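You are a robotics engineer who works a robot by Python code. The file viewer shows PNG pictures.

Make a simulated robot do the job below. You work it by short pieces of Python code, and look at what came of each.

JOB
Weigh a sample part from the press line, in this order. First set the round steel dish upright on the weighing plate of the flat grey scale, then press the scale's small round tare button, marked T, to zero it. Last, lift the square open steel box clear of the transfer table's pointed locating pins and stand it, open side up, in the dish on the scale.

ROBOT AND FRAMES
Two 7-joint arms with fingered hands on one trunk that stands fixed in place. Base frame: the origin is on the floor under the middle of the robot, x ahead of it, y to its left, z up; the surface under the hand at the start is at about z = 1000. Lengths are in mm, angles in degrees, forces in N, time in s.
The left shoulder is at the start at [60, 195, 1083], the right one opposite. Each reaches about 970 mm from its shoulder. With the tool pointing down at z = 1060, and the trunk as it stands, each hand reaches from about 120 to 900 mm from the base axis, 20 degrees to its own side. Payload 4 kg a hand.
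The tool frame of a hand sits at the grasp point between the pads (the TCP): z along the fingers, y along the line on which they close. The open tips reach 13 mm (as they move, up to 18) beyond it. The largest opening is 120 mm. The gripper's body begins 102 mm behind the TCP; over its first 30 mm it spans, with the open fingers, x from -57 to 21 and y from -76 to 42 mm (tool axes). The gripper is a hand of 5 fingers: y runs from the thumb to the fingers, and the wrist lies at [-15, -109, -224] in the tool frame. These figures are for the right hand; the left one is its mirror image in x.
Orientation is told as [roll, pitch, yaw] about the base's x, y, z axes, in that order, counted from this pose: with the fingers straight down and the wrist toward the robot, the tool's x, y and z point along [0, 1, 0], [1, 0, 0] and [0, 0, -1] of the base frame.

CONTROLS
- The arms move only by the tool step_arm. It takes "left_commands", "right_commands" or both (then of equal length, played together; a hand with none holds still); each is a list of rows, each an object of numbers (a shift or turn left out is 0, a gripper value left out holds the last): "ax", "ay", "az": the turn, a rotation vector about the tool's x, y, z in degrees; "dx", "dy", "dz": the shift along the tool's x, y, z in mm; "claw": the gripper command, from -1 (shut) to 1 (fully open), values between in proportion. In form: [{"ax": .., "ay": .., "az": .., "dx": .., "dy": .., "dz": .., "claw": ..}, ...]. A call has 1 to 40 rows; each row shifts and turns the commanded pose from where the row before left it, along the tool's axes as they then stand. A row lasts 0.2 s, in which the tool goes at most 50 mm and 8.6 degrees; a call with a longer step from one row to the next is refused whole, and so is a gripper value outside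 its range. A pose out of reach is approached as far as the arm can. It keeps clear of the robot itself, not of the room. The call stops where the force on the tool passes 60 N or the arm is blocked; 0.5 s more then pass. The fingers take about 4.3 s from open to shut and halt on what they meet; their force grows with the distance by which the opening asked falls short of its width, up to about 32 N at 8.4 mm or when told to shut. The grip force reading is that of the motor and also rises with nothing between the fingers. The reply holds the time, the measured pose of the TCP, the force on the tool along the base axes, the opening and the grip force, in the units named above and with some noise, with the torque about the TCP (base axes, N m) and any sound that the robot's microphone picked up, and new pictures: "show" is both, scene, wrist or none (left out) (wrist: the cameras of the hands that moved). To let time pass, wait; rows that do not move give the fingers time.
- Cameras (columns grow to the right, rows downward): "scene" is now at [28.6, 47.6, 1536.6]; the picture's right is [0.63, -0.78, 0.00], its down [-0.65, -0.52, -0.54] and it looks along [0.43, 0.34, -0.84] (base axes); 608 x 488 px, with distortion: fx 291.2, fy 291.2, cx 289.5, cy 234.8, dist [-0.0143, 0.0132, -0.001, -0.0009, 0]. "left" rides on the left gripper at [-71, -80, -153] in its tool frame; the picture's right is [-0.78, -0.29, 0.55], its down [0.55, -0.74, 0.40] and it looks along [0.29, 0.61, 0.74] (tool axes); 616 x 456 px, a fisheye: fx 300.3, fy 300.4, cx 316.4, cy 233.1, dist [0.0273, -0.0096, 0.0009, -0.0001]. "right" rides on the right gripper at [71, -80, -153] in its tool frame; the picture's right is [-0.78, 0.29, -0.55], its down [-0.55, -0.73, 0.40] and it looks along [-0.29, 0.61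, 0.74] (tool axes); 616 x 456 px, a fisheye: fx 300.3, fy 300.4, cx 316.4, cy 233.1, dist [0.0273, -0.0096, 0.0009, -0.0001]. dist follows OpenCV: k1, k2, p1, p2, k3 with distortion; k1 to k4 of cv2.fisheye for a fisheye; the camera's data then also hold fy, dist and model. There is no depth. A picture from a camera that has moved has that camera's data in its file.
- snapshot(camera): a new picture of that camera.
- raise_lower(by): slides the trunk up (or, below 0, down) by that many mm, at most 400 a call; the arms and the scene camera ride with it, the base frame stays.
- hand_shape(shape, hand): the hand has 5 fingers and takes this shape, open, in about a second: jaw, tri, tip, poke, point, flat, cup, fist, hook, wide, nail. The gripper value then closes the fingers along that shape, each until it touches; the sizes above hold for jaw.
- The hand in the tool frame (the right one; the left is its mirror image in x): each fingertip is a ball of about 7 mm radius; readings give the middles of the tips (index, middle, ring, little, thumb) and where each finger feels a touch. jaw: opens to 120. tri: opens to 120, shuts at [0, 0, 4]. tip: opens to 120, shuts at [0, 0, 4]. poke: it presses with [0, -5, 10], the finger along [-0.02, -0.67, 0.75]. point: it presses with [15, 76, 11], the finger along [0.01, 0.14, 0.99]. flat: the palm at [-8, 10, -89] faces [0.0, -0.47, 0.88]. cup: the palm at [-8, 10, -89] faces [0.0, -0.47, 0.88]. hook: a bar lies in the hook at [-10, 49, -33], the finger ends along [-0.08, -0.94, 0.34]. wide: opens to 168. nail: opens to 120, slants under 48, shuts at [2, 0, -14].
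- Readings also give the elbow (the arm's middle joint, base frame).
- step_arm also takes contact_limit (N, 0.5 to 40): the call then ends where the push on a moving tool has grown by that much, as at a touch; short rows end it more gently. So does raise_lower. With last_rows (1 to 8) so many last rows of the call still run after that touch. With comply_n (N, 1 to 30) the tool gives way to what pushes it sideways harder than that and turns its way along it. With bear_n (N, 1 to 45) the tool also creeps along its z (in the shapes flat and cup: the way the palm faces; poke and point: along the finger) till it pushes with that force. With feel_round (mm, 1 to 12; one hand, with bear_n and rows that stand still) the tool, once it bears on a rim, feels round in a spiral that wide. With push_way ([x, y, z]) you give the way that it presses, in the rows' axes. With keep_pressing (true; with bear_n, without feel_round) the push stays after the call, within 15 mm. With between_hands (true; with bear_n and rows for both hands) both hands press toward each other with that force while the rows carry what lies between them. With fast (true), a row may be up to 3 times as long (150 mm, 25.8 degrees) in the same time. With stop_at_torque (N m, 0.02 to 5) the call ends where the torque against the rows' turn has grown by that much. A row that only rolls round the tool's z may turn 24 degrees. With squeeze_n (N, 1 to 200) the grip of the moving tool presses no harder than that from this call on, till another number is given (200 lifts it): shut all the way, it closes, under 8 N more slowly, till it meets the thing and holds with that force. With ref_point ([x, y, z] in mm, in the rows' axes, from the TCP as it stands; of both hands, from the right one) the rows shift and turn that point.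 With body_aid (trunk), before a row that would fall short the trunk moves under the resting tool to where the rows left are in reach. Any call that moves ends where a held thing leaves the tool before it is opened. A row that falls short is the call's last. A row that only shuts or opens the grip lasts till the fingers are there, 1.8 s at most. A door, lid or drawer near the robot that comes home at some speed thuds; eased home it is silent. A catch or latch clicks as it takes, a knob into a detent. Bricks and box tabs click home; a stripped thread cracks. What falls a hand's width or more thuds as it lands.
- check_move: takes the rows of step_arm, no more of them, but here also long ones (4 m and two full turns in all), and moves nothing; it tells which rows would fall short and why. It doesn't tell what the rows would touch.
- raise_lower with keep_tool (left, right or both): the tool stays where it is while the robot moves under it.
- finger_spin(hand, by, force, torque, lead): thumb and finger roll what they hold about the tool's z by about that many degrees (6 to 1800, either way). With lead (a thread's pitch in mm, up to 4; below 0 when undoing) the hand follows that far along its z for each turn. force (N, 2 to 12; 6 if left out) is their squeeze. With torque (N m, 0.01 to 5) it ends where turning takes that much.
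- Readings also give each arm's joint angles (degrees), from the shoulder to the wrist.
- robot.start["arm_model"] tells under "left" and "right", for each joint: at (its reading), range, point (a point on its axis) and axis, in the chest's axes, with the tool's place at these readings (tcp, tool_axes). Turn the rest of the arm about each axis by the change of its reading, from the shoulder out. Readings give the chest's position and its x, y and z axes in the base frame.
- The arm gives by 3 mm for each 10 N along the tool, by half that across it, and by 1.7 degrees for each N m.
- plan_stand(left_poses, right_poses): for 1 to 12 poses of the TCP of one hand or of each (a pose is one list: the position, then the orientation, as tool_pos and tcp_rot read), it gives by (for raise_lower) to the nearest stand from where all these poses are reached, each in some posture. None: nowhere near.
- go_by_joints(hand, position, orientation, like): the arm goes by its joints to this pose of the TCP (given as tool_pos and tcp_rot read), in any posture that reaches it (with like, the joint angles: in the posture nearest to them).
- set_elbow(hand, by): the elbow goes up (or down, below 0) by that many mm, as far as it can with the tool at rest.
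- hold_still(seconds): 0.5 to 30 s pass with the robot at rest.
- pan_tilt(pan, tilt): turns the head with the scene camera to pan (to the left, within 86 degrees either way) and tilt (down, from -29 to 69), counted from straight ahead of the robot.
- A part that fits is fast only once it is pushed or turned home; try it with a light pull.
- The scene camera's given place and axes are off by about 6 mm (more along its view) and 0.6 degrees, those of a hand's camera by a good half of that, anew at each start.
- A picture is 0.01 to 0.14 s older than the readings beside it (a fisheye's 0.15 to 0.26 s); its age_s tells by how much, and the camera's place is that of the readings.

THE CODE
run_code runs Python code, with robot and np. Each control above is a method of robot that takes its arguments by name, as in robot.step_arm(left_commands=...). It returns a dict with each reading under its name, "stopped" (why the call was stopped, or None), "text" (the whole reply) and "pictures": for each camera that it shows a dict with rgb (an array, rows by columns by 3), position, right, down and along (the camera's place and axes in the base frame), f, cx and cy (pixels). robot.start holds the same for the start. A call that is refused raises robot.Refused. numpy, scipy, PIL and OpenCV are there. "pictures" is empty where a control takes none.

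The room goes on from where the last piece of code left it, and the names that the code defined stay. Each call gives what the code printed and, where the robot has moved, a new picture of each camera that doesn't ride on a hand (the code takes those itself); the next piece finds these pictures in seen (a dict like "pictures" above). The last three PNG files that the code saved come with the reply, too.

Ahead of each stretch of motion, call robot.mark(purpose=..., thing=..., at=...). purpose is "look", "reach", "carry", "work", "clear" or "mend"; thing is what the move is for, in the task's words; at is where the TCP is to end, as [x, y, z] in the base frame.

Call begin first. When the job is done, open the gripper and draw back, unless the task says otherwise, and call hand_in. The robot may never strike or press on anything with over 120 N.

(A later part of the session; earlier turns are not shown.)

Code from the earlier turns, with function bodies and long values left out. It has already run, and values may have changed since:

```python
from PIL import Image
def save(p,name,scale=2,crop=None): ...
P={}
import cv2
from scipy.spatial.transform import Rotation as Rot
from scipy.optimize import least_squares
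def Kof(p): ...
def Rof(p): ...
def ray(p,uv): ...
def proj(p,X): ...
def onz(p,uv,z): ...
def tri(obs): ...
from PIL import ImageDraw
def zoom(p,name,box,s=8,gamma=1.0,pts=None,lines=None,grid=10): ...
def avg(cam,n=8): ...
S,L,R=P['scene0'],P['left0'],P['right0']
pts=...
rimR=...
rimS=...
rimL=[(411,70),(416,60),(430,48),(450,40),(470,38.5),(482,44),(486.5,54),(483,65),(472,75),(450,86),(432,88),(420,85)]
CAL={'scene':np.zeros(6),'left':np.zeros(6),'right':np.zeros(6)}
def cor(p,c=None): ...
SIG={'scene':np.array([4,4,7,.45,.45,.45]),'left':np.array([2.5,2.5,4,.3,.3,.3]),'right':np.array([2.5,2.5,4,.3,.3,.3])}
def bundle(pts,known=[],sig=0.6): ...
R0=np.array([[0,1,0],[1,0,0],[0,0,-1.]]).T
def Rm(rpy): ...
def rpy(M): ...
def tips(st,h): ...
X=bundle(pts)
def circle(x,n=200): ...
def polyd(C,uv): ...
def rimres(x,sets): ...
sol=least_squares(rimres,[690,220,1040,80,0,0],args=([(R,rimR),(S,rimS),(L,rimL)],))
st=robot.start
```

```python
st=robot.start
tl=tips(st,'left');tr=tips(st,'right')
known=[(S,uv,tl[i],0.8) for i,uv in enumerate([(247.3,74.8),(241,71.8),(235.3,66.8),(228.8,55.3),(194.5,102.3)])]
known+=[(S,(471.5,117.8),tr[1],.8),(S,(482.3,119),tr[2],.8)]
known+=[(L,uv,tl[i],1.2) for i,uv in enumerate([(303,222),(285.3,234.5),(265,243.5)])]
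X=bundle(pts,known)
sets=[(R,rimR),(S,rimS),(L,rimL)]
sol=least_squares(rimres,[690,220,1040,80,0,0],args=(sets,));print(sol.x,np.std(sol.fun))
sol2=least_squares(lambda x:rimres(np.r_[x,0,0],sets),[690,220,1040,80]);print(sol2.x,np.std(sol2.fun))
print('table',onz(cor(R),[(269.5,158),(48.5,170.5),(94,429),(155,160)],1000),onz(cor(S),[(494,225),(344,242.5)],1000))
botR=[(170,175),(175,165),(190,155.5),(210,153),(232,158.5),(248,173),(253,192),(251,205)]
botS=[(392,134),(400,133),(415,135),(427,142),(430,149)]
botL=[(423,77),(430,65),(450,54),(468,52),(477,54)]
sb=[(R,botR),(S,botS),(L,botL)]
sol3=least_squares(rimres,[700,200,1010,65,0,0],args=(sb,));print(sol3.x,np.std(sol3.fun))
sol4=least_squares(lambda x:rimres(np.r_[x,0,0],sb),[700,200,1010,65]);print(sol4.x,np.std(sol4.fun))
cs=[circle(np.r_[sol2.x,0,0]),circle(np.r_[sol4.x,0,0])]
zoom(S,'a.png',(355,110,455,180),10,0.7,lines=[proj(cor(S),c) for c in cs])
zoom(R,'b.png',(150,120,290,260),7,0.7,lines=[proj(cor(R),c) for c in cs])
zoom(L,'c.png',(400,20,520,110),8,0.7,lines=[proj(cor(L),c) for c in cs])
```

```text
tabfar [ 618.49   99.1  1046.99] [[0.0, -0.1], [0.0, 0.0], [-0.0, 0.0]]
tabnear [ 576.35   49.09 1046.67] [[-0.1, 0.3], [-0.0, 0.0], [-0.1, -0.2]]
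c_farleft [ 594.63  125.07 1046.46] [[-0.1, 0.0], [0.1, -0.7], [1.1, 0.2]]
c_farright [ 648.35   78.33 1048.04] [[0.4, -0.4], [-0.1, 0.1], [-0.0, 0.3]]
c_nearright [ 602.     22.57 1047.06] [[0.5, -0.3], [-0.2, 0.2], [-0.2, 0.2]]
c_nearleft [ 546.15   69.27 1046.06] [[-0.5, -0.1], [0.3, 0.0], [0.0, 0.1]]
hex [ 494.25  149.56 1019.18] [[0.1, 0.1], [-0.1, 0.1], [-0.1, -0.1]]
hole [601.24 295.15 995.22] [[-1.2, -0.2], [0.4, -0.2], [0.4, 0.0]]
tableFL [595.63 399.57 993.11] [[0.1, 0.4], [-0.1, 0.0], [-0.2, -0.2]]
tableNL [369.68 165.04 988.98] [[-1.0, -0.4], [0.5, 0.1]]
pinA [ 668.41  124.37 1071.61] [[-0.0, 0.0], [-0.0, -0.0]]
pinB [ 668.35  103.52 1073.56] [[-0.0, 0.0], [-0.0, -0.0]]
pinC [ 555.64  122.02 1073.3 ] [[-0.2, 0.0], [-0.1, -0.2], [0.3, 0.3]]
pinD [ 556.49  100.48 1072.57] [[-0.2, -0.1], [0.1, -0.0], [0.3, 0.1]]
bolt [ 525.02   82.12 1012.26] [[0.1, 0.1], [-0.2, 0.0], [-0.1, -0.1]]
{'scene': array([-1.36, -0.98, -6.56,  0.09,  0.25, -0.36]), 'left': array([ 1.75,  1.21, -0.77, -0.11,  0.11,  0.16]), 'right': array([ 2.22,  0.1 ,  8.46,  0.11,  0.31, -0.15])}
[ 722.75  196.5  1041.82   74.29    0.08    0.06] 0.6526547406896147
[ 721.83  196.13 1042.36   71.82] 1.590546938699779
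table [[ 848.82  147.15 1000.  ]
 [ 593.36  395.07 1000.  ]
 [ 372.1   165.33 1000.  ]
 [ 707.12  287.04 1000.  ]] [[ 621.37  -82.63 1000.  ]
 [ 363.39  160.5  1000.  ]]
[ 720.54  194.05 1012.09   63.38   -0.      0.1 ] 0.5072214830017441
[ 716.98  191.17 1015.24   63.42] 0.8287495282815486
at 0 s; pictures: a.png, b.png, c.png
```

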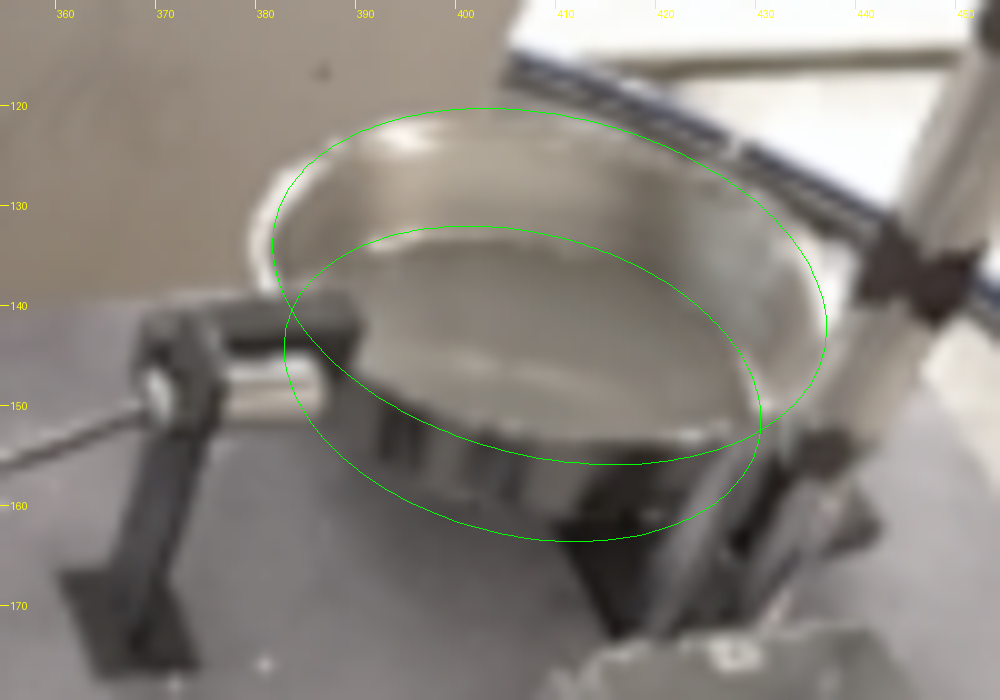

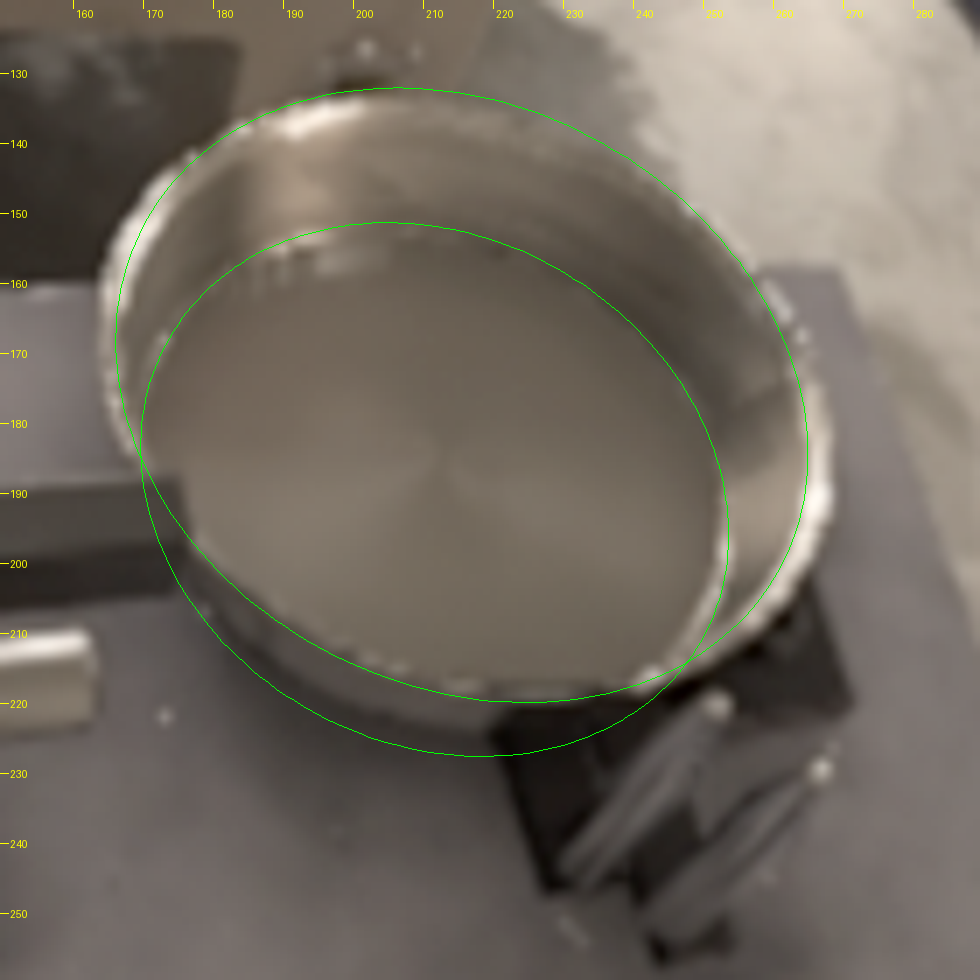

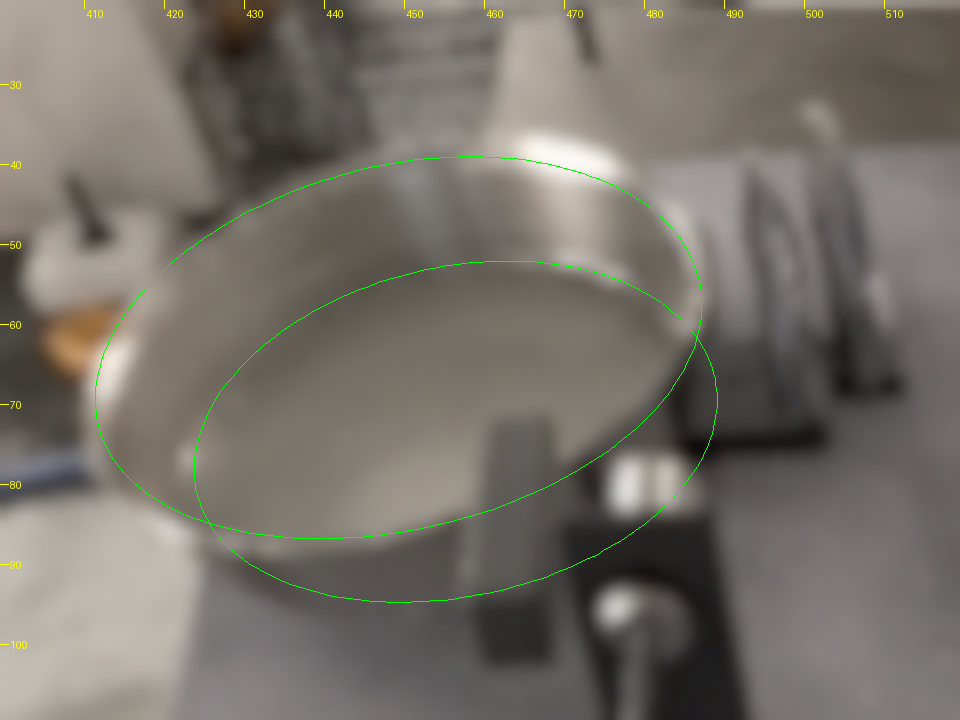

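```python
def T3(obs): 
    Xx,e=tri([(cor(p),uv) for p,uv in obs]);return Xx,[x.tolist() for x in e]
print('bar end far',T3([(S,(389,139)),(R,(175,188)),(L,(460,71.5))]))
print('bar end near',T3([(S,(390.5,142)),(R,(177,197)),(L,(468,71.5))]))
print('sensor end',T3([(S,(386.5,149)),(R,(163,216)),(L,(481,80))]))
print('green btn',T3([(S,(535,278)),(R,(370,397))]))
zoom(R,'a.png',(230,170,430,440),4,pts=proj(cor(R),tips(st,'right')))
from scipy.spatial.transform import Slerp
from scipy.interpolate import PchipInterpolator
cur=dict(robot.start)
def upd(r,show=True):
    global last
    last=r
    for k,v in r.items():
        if k not in('pictures',): cur[k]=v
    if show: print(r['text'])
    return r
def pose(h): return np.array(cur[h+'_tool_pos'],float),Rm(cur[h+'_tcp_rot'])
def torows(Ps,Ms,claws=None):
    rows=[]
    for i in range(1,len(Ps)):
        d=Ms[i-1].T@(Ps[i]-Ps[i-1]);a=Rot.from_matrix(Ms[i-1].T@Ms[i]).as_rotvec(degrees=True)
        r=dict(dx=d[0],dy=d[1],dz=d[2],ax=a[0],ay=a[1],az=a[2]);r={k:float(v) for k,v in r.items()}
        if claws is not None and claws[i-1] is not None:r['claw']=float(claws[i-1])
        rows.append(r)
    return rows
def path(h,way,n=None,vmax=42,wmax=7,claw=None,blend=40,start=None,ramp=3):
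    # way: list of (pos,rpy); corners rounded, speed eased in and out
    p0,M0=pose(h) if start is None else start
    Pw=[p0]+[np.array(w[0],float) for w in way];Mw=[M0]+[Rm(w[1]) if np.ndim(w[1])==1 else w[1] for w in way]
    seg=[max(np.linalg.norm(Pw[i+1]-Pw[i]),Rot.from_matrix(Mw[i].T@Mw[i+1]).magnitude()*180/np.pi*vmax/wmax,1e-3) for i in range(len(way))]
    s=np.r_[0,np.cumsum(seg)];Ltot=s[-1];Pw=np.array(Pw)
    sl=Slerp(s,Rot.from_matrix(Mw))
    def lin(u): return np.array([np.interp(u,s,Pw[:,k]) for k in range(3)]).T
    def at(u):
        b=min(blend,u,Ltot-u);uu=np.clip(np.linspace(u-b,u+b,21),0,Ltot)
        return lin(uu).mean(0),sl(uu).mean().as_matrix()
    def prof(n):
        v=np.array([min(1,(i+1)/(ramp+1),(n-i)/(ramp+1)) for i in range(n)]);return v/v.sum()
    if n is None:
        n=1
        while prof(n).max()*Ltot>vmax:n+=1
    u=np.clip(np.r_[0,np.cumsum(prof(n))]*Ltot,0,Ltot)
    Q=[at(x) for x in u]
    return torows([q[0] for q in Q],[q[1] for q in Q],None if claw is None else [claw]*n)
rr=path('right',[([500,-240,1260],[0,0,60])]);print(len(rr))
ll=path('left',[([700,200,1170],[0,0,22])]);print(len(ll))
print(robot.check_move(right_commands=rr)['text'])
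z=[{}]*6
n=max(len(rr),len(ll)+6)
pad=lambda r,n:r+[{'dx':0.}]*(n-len(r))
print(robot.check_move(right_commands=pad(rr,n),left_commands=pad([{'dx':0.}]*6+ll,n))['text'])
print(robot.plan_stand(left_poses=[[720,196,1025,0,0,22],[598,74,1035,0,0,49],[100,700,850,0,0,80]])['text'])
```

```text
bar end far (array([ 644.5 ,  222.27, 1071.65]), [[0.7, -0.2], [-0.9, -0.9], [0.6, 0.6]])
bar end near (array([ 635.8 ,  213.68, 1071.67]), [[0.6, 0.1], [-1.1, -0.6], [0.2, 0.2]])
sensor end (array([ 608.47,  211.59, 1068.9 ]), [[-0.3, 0.2], [0.4, -0.2], [0.1, -0.3]])
green btn (array([ 565.66, -203.82,  970.81]), [[-0.5, 0.1], [0.5, -0.1]])
12
14
every row is in reach
right fingertips at the last pose, as now bent (base frame): [[528.0, -180.0, 1255.0], [542.0, -189.0, 1255.0], [557.0, -196.0, 1260.0], [571.0, -203.0, 1278.0], [466.0, -299.0, 1258.0]]
every row is in reach
left fingertips at the last pose, as now bent (base frame): [[765.0, 217.0, 1165.0], [758.0, 233.0, 1165.0], [753.0, 249.0, 1170.0], [748.0, 264.0, 1188.0], [638.0, 173.0, 1168.0]]
right fingertips at the last pose, as now bent (base frame): [[528.0, -180.0, 1255.0], [542.0, -189.0, 1255.0], [557.0, -196.0, 1260.0], [571.0, -203.0, 1278.0], [466.0, -299.0, 1258.0]]
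by: None
at 0 s; pictures: scene, a.png
```

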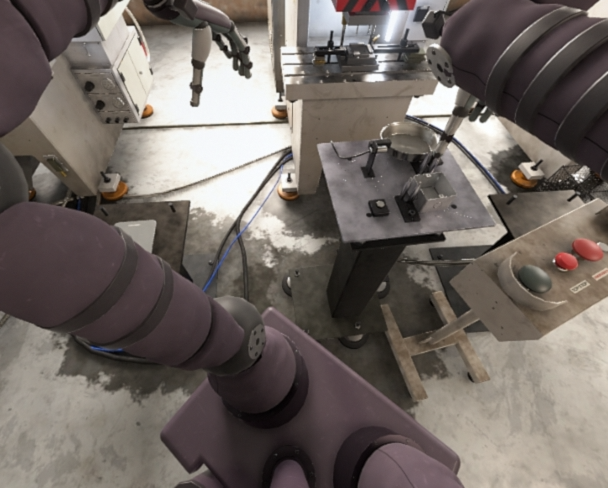

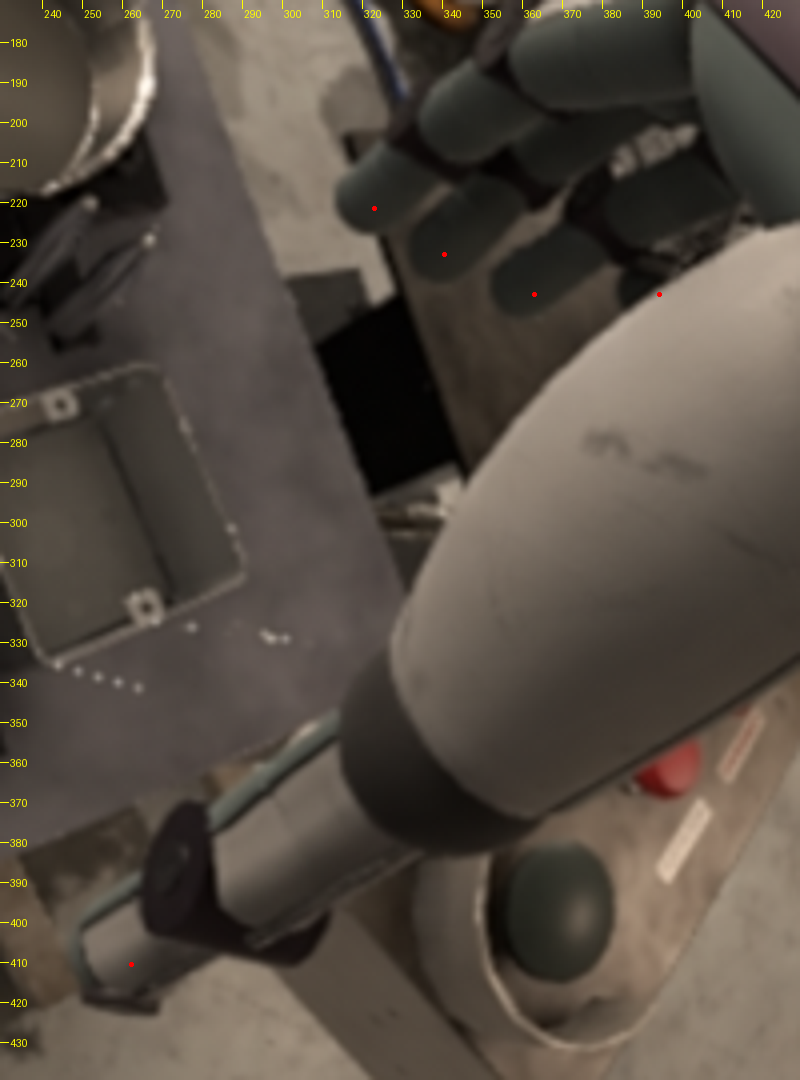

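```python
known+=[(R,uv,tr[i],1.2) for i,uv in enumerate([(321,220.3),(339,232.5),(359.3,241.7)])]
X=bundle(pts,known)
for p in [[720,196,1025,0,0,22],[720,196,1025,0,0,-20],[598,74,1035,0,0,49],[598,74,1035,0,0,-41],[598,74,1035,0,0,-131],[100,700,850,0,0,80]]:
    print(p,robot.plan_stand(left_poses=[p])['text'])
AM=robot.start['arm_model']
def fk(h,q,chest=None):
    m=AM[h];Tm=np.eye(4);Js=[]
    for i in range(7):
        a=np.array(m['axis'][i]);pt=np.array(m['point'][i]);Rr=Rot.from_rotvec(a/np.linalg.norm(a)*np.radians(q[i]-m['at'][i])).as_matrix()
        Js.append(Tm[:3,:3]@pt+Tm[:3,3])
        Ti=np.eye(4);Ti[:3,:3]=Rr;Ti[:3,3]=pt-Rr@pt;Tm=Tm@Ti
    c=np.array(cur['chest position'] if chest is None else chest)
    return Tm[:3,:3]@np.array(m['tcp'])+Tm[:3,3]+c,Tm[:3,:3]@np.array(m['tool_axes']).T,np.array(Js)+c
def ik(h,pos,o,q0=None,chest=None,w=0.02):
    q0=np.array(cur[h+'_joint angles'] if q0 is None else q0,float);M=Rm(o) if np.ndim(o)==1 else o;rg=np.array(AM[h]['range'])
    def f(q):
        p,Mq,_=fk(h,q,chest);return np.r_[p-pos,Rot.from_matrix(Mq.T@M).as_rotvec(degrees=True)*4,(q-q0)*w]
    s=least_squares(f,np.clip(q0,rg[:,0]+1,rg[:,1]-1),bounds=(rg[:,0],rg[:,1]));return s.x,np.linalg.norm(s.fun[:6]),fk(h,s.x,chest)[2][3]
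for p in [[720,196,1025,0,0,22],[720,196,1025,0,0,-20],[598,74,1035,0,0,49],[598,74,1035,0,0,-41],[598,74,1035,0,0,-131],[100,700,850,0,0,80],[100,700,850,0,0,50],[100,700,950,0,0,80]]:
    print(p,ik('left',np.array(p[:3]),p[3:]))
```

```text
tabfar [ 616.75   98.25 1049.03] [[0.1, -0.1], [-0.0, 0.0], [-0.0, 0.0]]
tabnear [ 574.54   48.34 1048.84] [[-0.0, 0.3], [-0.1, 0.0], [-0.1, -0.3]]
c_farleft [ 592.95  124.21 1048.45] [[-0.0, 0.0], [0.0, -0.7], [1.1, 0.2]]
c_farright [ 646.55   77.5  1050.13] [[0.5, -0.4], [-0.1, 0.1], [-0.0, 0.3]]
c_nearright [ 600.12   21.85 1049.3 ] [[0.6, -0.3], [-0.2, 0.2], [-0.2, 0.2]]
c_nearleft [ 544.4    68.48 1048.18] [[-0.4, -0.1], [0.2, 0.0], [0.0, 0.1]]
hex [ 492.56  148.76 1021.26] [[0.1, 0.1], [-0.1, 0.0], [-0.1, -0.1]]
hole [599.55 294.23 997.28] [[-1.3, -0.3], [0.4, -0.2], [0.4, 0.0]]
tableFL [593.95 398.5  995.27] [[-0.1, 0.3], [-0.1, 0.1], [-0.2, -0.2]]
tableNL [368.01 164.25 991.64] [[-1.1, -0.4], [0.5, 0.1]]
pinA [ 666.75  123.45 1073.58] [[-0.0, 0.1], [-0.1, -0.0]]
pinB [ 666.68  102.59 1075.54] [[-0.0, 0.0], [-0.1, -0.0]]
pinC [ 554.01  121.18 1075.21] [[-0.3, 0.0], [-0.1, -0.2], [0.4, 0.3]]
pinD [ 554.83   99.64 1074.53] [[-0.2, -0.1], [0.1, -0.0], [0.4, 0.1]]
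bolt [ 523.25   81.35 1014.46] [[0.0, 0.1], [-0.2, -0.0], [-0.1, -0.0]]
{'scene': array([-1.75, -0.63, -7.04,  0.11,  0.31, -0.38]), 'left': array([ 1.68,  1.41, -2.66, -0.05,  0.17,  0.15]), 'right': array([ 3.67,  0.69,  6.15,  0.05,  0.29, -0.14])}
[720, 196, 1025, 0, 0, 22] by: 0.0
[720, 196, 1025, 0, 0, -20] by: 0.0
[598, 74, 1035, 0, 0, 49] by: None
[598, 74, 1035, 0, 0, -41] by: 0.0
[598, 74, 1035, 0, 0, -131] by: 0.0
[100, 700, 850, 0, 0, 80] by: 0.0
[720, 196, 1025, 0, 0, 22] (array([-44.29,  45.19, -47.56,  86.88, -13.19,  29.56,  40.85]), np.float64(0.029236270641991816), array([ 271.13,  116.6 , 1357.2 ]))
[720, 196, 1025, 0, 0, -20] (array([ -9.09,  32.07,  -2.84,  84.  , -13.87,  30.92,  -9.25]), np.float64(0.010593983895850543), array([ 276.47,  259.39, 1356.65]))
[598, 74, 1035, 0, 0, 49] (array([-38.19,  29.34,  -8.36, 107.58, -58.62,  62.66, 113.03]), np.float64(0.032145282616005834), array([ 224.55,  178.59, 1396.96]))
[598, 74, 1035, 0, 0, -41] (array([-12.92,  19.69,   7.6 , 106.4 , -13.06,  27.15, -16.21]), np.float64(0.012348121650959078), array([ 208.8 ,  267.13, 1396.94]))
[598, 74, 1035, 0, 0, -131] (array([   1.04,   46.38,   31.02,   63.2 ,   -4.04,   93.02, -101.29]), np.float64(0.020800015216750147), array([ 337.66,  256.53, 1295.07]))
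[100, 700, 850, 0, 0, 80] (array([ 66.76,   9.52, -13.49, 123.02,   7.27,  -9.03,  -7.92]), np.float64(0.03692022126396328), array([  89.14,  396.3 , 1373.57]))
[100, 700, 850, 0, 0, 50] (array([  73.68,   14.06,  -21.94,  106.73,   73.81,   31.26, -104.21]), np.float64(0.04722137973027069), array([  80.06,  420.24, 1356.19]))
[100, 700, 950, 0, 0, 80] (array([111.33,  -5.14,  31.14, 125.26, -14.68,   2.56,  14.18]), np.float64(0.22335324437035706), array([  77.92,  322.88, 1413.43]))
at 0 s; pictures: scene
```

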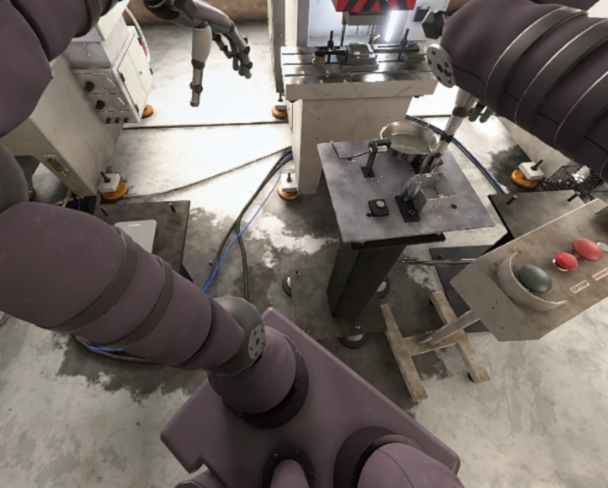

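```python
robot.mark(purpose="reach",thing="round steel dish",at=[720,195,1035])
r=upd(robot.hand_shape(shape='wide',hand='left'))
def snap(c,n=6):
    p=avg(c,n);p['cam']=c;p['st']=dict(cur);return p
S1=snap('scene');L1=snap('left')
zoom(S1,'a.png',(140,0,300,130),7,pts=proj(cor(S1),tips(cur,'left')))
zoom(L1,'b.png',(0,0,616,456),2,pts=proj(cor(L1),tips(cur,'left')),grid=50)
```

```text
t: 0.9
left_tool_pos: [372.5, 494.1, 1226.6]
left_tcp_rot: [-0.2, 0.1, 0.1]
left_contact_force: [-0.1, 0.0, -0.4]
left_ft_torque: [0.02, -0.06, -0.01]
left_opening: 166.4
left_grip_force: 0.1
left_shape: wide
left_fingertips: [[-6.1, 89.8, -11.1], [10.8, 91.3, -11.6], [28.1, 90.5, -14.5], [45.5, 84.2, -28.7], [0.2, -90.7, -14.8]]
left_joint angles: [20.5, -19.9, -3.0, 98.2, -1.7, 60.3, -30.2]
left_elbow: [-18.9, 287.9, 1417.0]
right_tool_pos: [534.7, 90.7, 1222.6]
right_tcp_rot: [-0.1, 0.1, 0.0]
right_contact_force: [-0.5, 0.1, 0.5]
right_ft_torque: [0.02, -0.02, -0.01]
right_opening: 119.8
right_grip_force: 0.0
right_shape: jaw
right_fingertips: [[5.9, 65.9, 5.0], [-10.6, 67.3, 5.4], [-28.7, 67.9, 0.4], [-43.6, 69.3, -18.1], [0.3, -66.3, 2.3]]
right_joint angles: [-49.6, 21.8, 1.6, 91.8, -46.4, 63.5, 64.8]
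right_elbow: [166.1, -181.6, 1420.9]
trunk travel left (down, up): [-505.0, 85.0]
chest position: [1.3, 1.6, 1082.9]
chest axes: [[1.0, -0.0001, -0.0009], [0.0001, 1.0, -0.0012], [0.0009, 0.0012, 1.0]]
head pan, tilt: [38.7, 56.9]
at 1 s; pictures: scene, a.png, b.png
```

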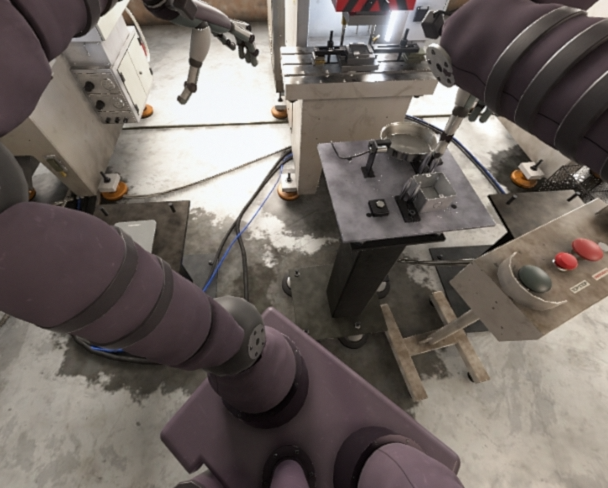

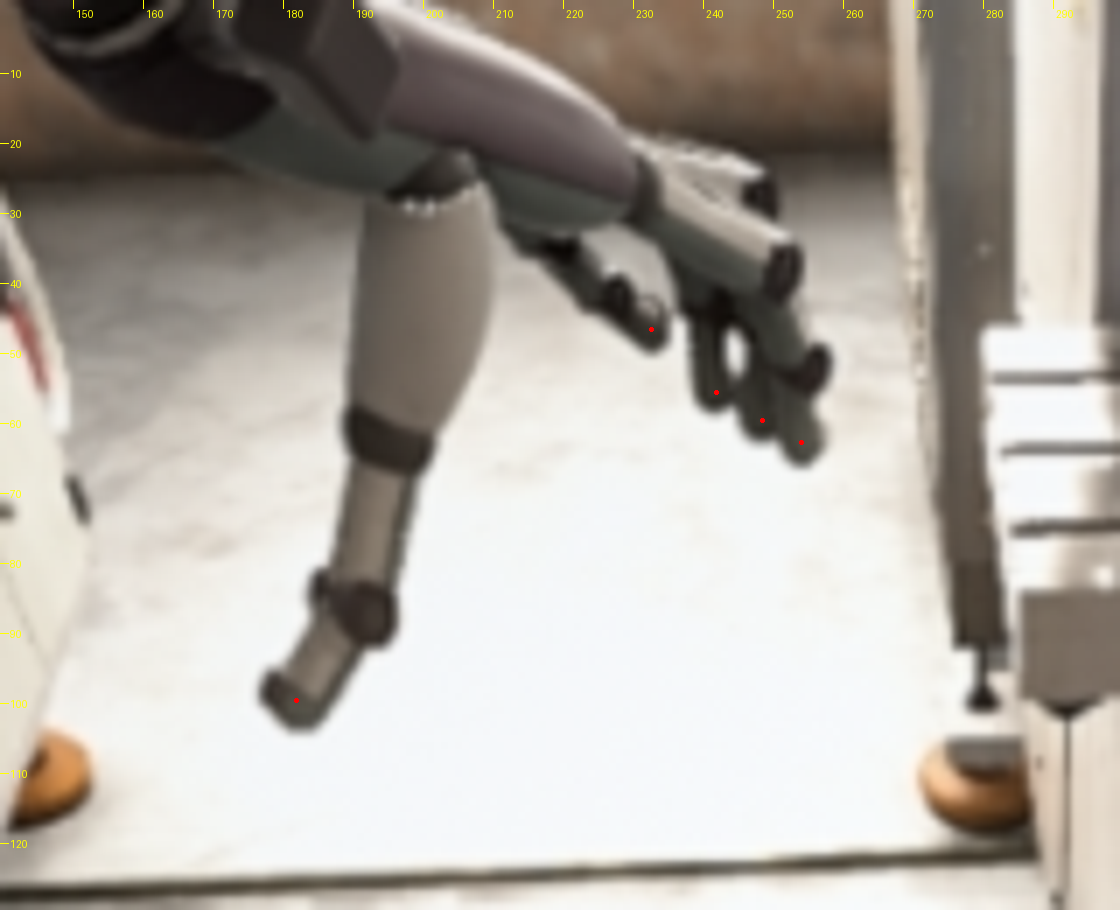

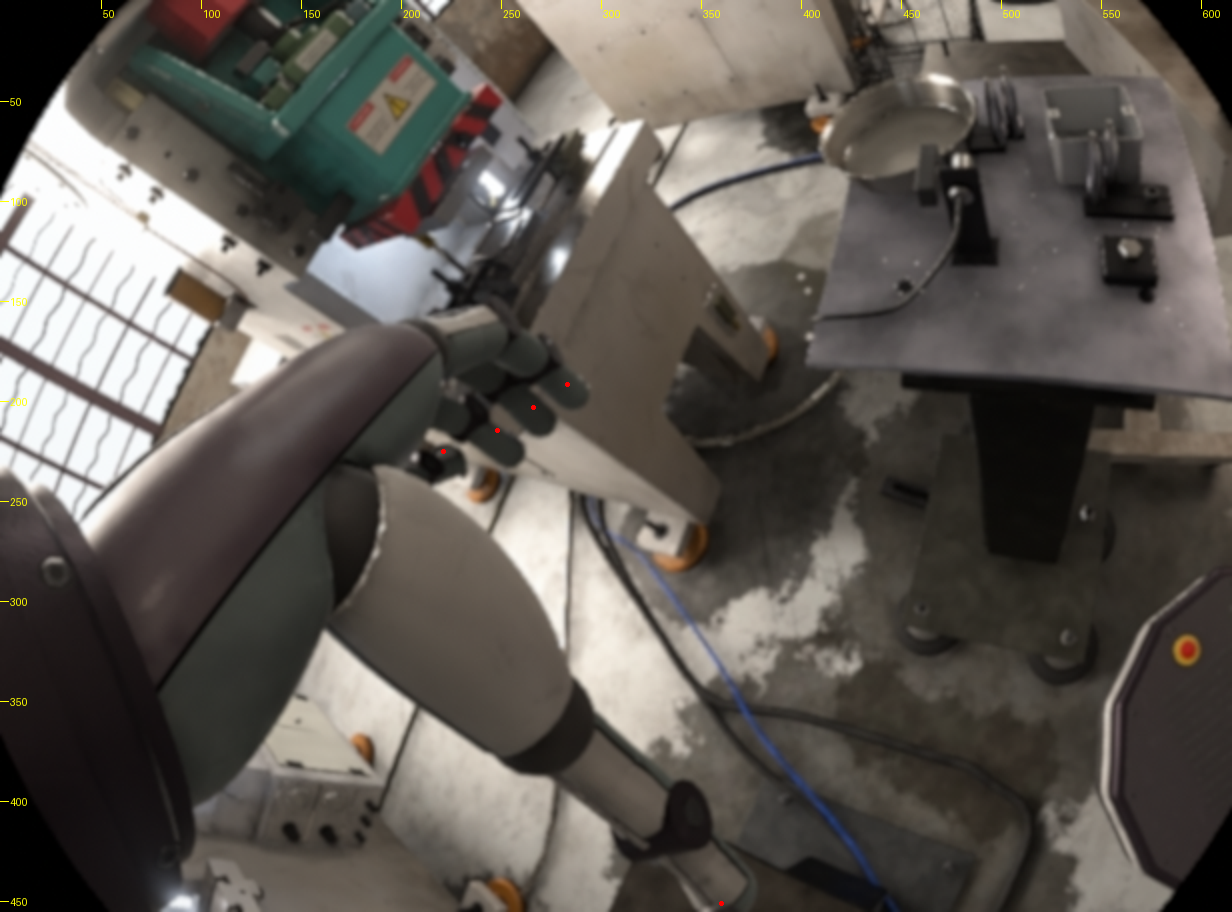

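```python
def ontool(p,uv,x,h='left'):
    st=p['st'];o=np.array(st[h+'_tool_pos']);M=Rm(st[h+'_tcp_rot']);q=cor(p)
    d=np.atleast_2d(ray(q,uv))@M;c=(q['position']-o)@M
    return c+d*((x-c[0])/d[:,0])[:,None]
S['st']=L['st']=R['st']=robot.start
print('wide thumb',ontool(S1,[(182,99.5),(190,86),(195,62),(201,25)],0))
print('wide index',ontool(S1,[(254,62.5),(253.5,53),(249,39),(231,27)],-6))
print('jaw thumb',ontool(S,[(194.5,102.3),(195.5,87),(197,62),(201,25)],0))
print('jaw index',ontool(S,[(247.3,74.8),(247,65),(244,50),(231,27)],-6))
print('L wide thumb',ontool(L1,[(360,451),(332,414),(275,360)],0))
print('L jaw thumb',ontool(L,[(360,407),(333,392),(280,358)],0))
```

```text
wide thumb [[   0.    -90.45  -14.97]
 [   0.    -67.06  -29.14]
 [   0.    -44.51  -61.07]
 [   0.    -15.81 -107.21]]
wide index [[ -6.    90.09 -11.47]
 [ -6.    91.13 -29.18]
 [ -6.    82.55 -56.97]
 [ -6.    41.88 -88.83]]
jaw thumb [[   0.    -67.84    1.63]
 [   0.    -57.03  -22.65]
 [  -0.    -40.91  -59.49]
 [   0.    -16.1  -107.08]]
jaw index [[ -6.    67.08   4.49]
 [ -6.    69.34 -14.05]
 [ -6.    65.94 -43.02]
 [ -6.    41.53 -88.61]]
L wide thumb [[  0.   -90.35 -15.47]
 [  0.   -69.05 -28.55]
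 [  0.   -43.57 -58.12]]
L jaw thumb [[  0.   -68.33   1.55]
 [  0.   -58.25 -20.92]
 [  0.   -42.27 -54.4 ]]
at 1 s; pictures: none, as the robot has not moved
```

```python
zoom(S1,'a.png',(80,180,210,290),8,0.6)
zoom(L,'b.png',(290,390,470,456),7,0.5)
print(T3([(S,(174,211)),(L,(328,430))]),T3([(S,(171,204)),(L,(337,428))]))
```

```text
(array([330.74, 971.47, 486.56]), [[-2.2, -0.4], [1.6, -2.3]]) (array([311.94, 865.56, 633.  ]), [[1.9, 0.2], [-1.2, 2.3]])
at 1 s; pictures: a.png, b.png
```

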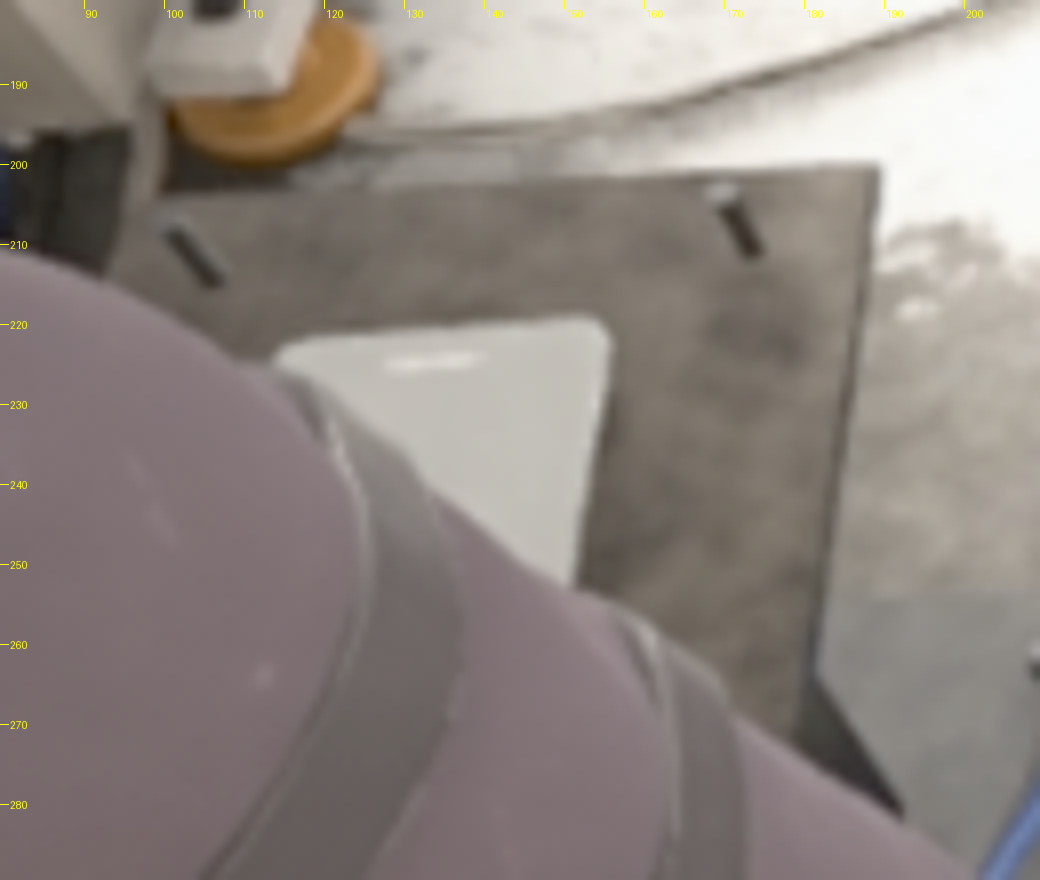

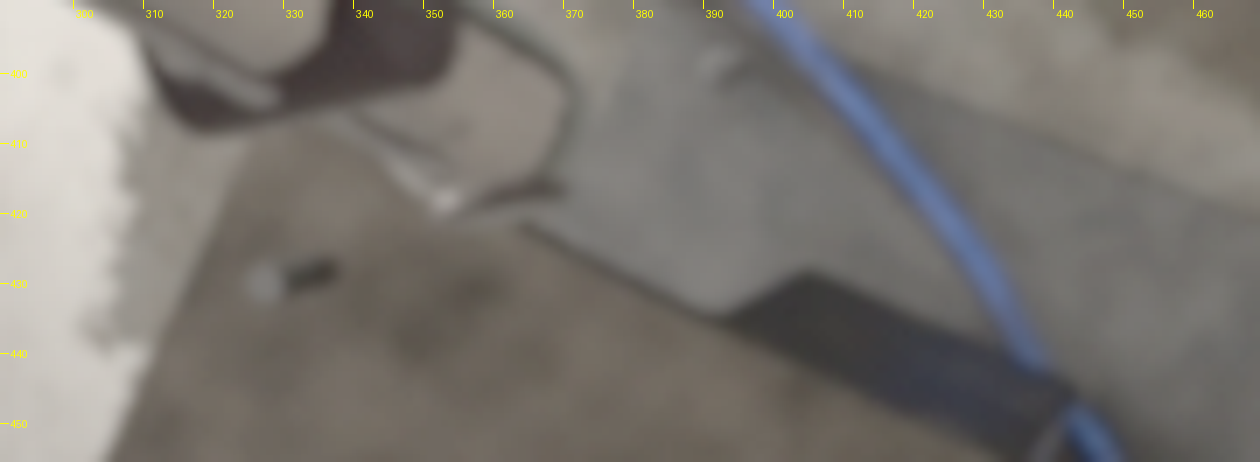

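```python
print(T3([(S,(169.8,203.3)),(L,(327.3,430))]),T3([(S,(173.5,210.3)),(L,(335.5,428.3))]))
for z in [550,600,650]:
    print(z,onz(cor(S),[(156,219),(113,222),(151.5,252),(189.5,200),(98,204.5),(179,271)],z))
```

```text
(array([321.52, 920.27, 586.91]), [[0.2, 0.0], [-0.1, 0.2]]) (array([320.49, 918.68, 541.69]), [[0.0, 0.0], [-0.0, 0.0]])
550 [[ 241.9   931.6   550.  ]
 [ 119.11 1057.41  550.  ]
 [ 131.57  814.28  550.  ]
 [ 399.21  902.59  550.  ]
 [ 131.48 1190.04  550.  ]
 [ 146.04  666.57  550.  ]]
600 [[ 230.97  887.05  600.  ]
 [ 114.37 1006.52  600.  ]
 [ 126.2   775.63  600.  ]
 [ 380.37  859.5   600.  ]
 [ 126.11 1132.47  600.  ]
 [ 139.94  635.37  600.  ]]
650 [[ 220.05  842.49  650.  ]
 [ 109.62  955.63  650.  ]
 [ 120.83  736.99  650.  ]
 [ 361.52  816.4   650.  ]
 [ 120.75 1074.9   650.  ]
 [ 133.84  604.16  650.  ]]
at 1 s; pictures: none, as the robot has not moved
```

```python
sol=least_squares(rimres,[720,196,1042,74,0.08,0.06],args=(sets,));print(sol.x,np.std(sol.fun));dish=sol.x
def dishgrasp(dish,beta,tilt,depth=13,flare=15):
    n=np.array([dish[4],dish[5],1.]);n/=np.linalg.norm(n)
    u=np.array([np.cos(np.radians(beta)),np.sin(np.radians(beta)),0]);u-=n*(u@n);u/=np.linalg.norm(u)
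    pin=dish[:3]+u*(dish[3]-1-depth*np.tan(np.radians(flare)))-n*depth
    t=np.radians(tilt);z=-n*np.cos(t)-u*np.sin(t);y=-u*np.cos(t)+n*np.sin(t);x=np.cross(y,z)
    M=np.array([x,y,z]).T
    return pin-4*z-2*x,M
g,Mg=dishgrasp(dish,125,24);print(g,rpy(Mg))
pre=g-Mg[:,2]*75
print(pre,ik('left',pre,Mg),ik('left',g,Mg))
rr=path('right',[([490,-260,1260],[0,0,50])])
ll=path('left',[(pre+[-30,35,60],Mg),(pre,Mg)],claw=-0.25,vmax=38)
print(len(rr),len(ll))
n=max(len(rr),len(ll))
print(robot.check_move(right_commands=pad(rr,n),left_commands=pad(ll,n))['text'])
```

```text
[ 721.08  195.55 1043.74   74.28    0.08    0.07] 0.6597992280344713
[ 677.69  252.28 1034.16] [ -6.49 -24.25 -52.33]
[ 665.69  281.69 1102.11] (array([ 29.26,  28.49,  23.12,  68.96,  31.09,  63.18, -77.27]), np.float64(0.012126317164937664), array([ 240.5 ,  374.27, 1330.35])) (array([ 30.86,  33.22,  26.46,  74.42,  30.24,  54.58, -81.85]), np.float64(0.013137687630677058), array([ 258.61,  382.54, 1309.43]))
12 14
every row is in reach
left fingertips at the last pose, as now bent (base frame): [[710.0, 216.0, 1152.0], [724.0, 225.0, 1150.0], [737.0, 237.0, 1151.0], [745.0, 256.0, 1159.0], [614.0, 351.0, 1080.0]]
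right fingertips at the last pose, as now bent (base frame): [[528.0, -206.0, 1255.0], [541.0, -217.0, 1255.0], [555.0, -227.0, 1260.0], [567.0, -236.0, 1278.0], [447.0, -312.0, 1257.0]]
at 1 s; pictures: scene
```

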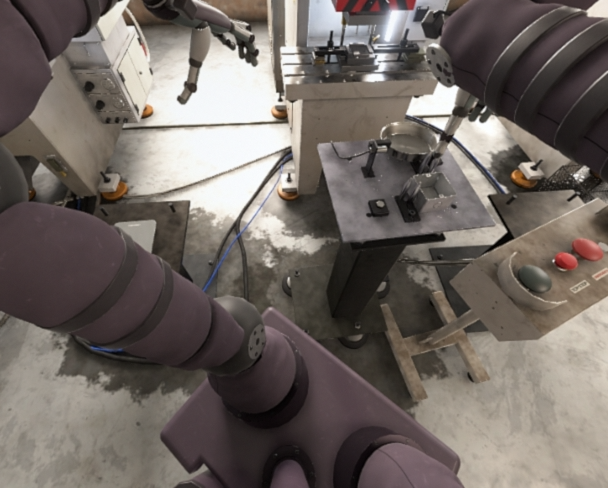

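```python
robot.mark(purpose="reach",thing="round steel dish",at=[float(v) for v in g])
upd(robot.hand_shape(shape='tri',hand='left'),False)
rr=path('right',[([490,-260,1260],[0,0,50])],n=14)
ll=path('left',[(pre+[-30,35,60],Mg),(pre,Mg)],claw=-0.3,n=14)
r=upd(robot.step_arm(right_commands=rr,left_commands=ll))
S2=snap('scene');L2=snap('left');R2=snap('right')
C=circle(dish)
zoom(S2,'a.png',(0,0,608,488),2,0.8,grid=50)
zoom(L2,'b.png',(0,0,616,456),2,0.8,pts=proj(cor(L2),tips(cur,'left')),lines=[proj(cor(L2),C)],grid=50)
zoom(R2,'c.png',(0,0,616,456),2,0.8,pts=proj(cor(R2),tips(cur,'left')),lines=[proj(cor(R2),C)],grid=50)
```

```text
t: 6.0
left_tool_pos: [665.6, 279.0, 1102.8]
left_tcp_rot: [-6.5, -23.9, -52.5]
left_contact_force: [-0.5, -0.2, -0.6]
left_ft_torque: [0.03, 0.01, 0.02]
left_opening: 42.7
left_grip_force: 0.1
left_shape: tri
left_fingertips: [[-8.1, 27.6, 3.3], [8.9, 27.8, 4.8], [24.1, -10.1, -66.2], [38.0, -11.0, -73.3], [0.4, -28.5, 3.4]]
left_joint angles: [11.2, 28.2, -4.9, 66.6, 45.6, 69.2, -83.3]
left_elbow: [254.2, 336.4, 1345.1]
right_tool_pos: [488.7, -260.4, 1259.2]
right_tcp_rot: [-0.2, -0.3, 49.8]
right_contact_force: [0.1, 0.0, -1.3]
right_ft_torque: [0.0, 0.01, -0.01]
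right_opening: 119.9
right_grip_force: 0.1
right_shape: jaw
right_fingertips: [[5.9, 65.9, 5.0], [-10.6, 67.3, 5.4], [-28.7, 67.9, 0.4], [-43.6, 69.3, -18.1], [0.3, -66.3, 2.3]]
right_joint angles: [-25.9, -4.2, -16.3, 86.4, 4.5, 73.0, -45.2]
right_elbow: [71.2, -322.5, 1412.9]
left joints allow a turn about the tool's z of: [50.0, -190.0]
right joints allow a turn about the tool's z of: [150.0, -60.0]
trunk travel left (down, up): [-505.0, 85.0]
chest position: [1.3, 0.7, 1082.6]
chest axes: [[1.0, 0.0, -0.0017], [0.0, 1.0, -0.0002], [0.0017, 0.0002, 1.0]]
head pan, tilt: [38.7, 56.9]
at 6 s; pictures: scene, a.png, b.png, c.png
```

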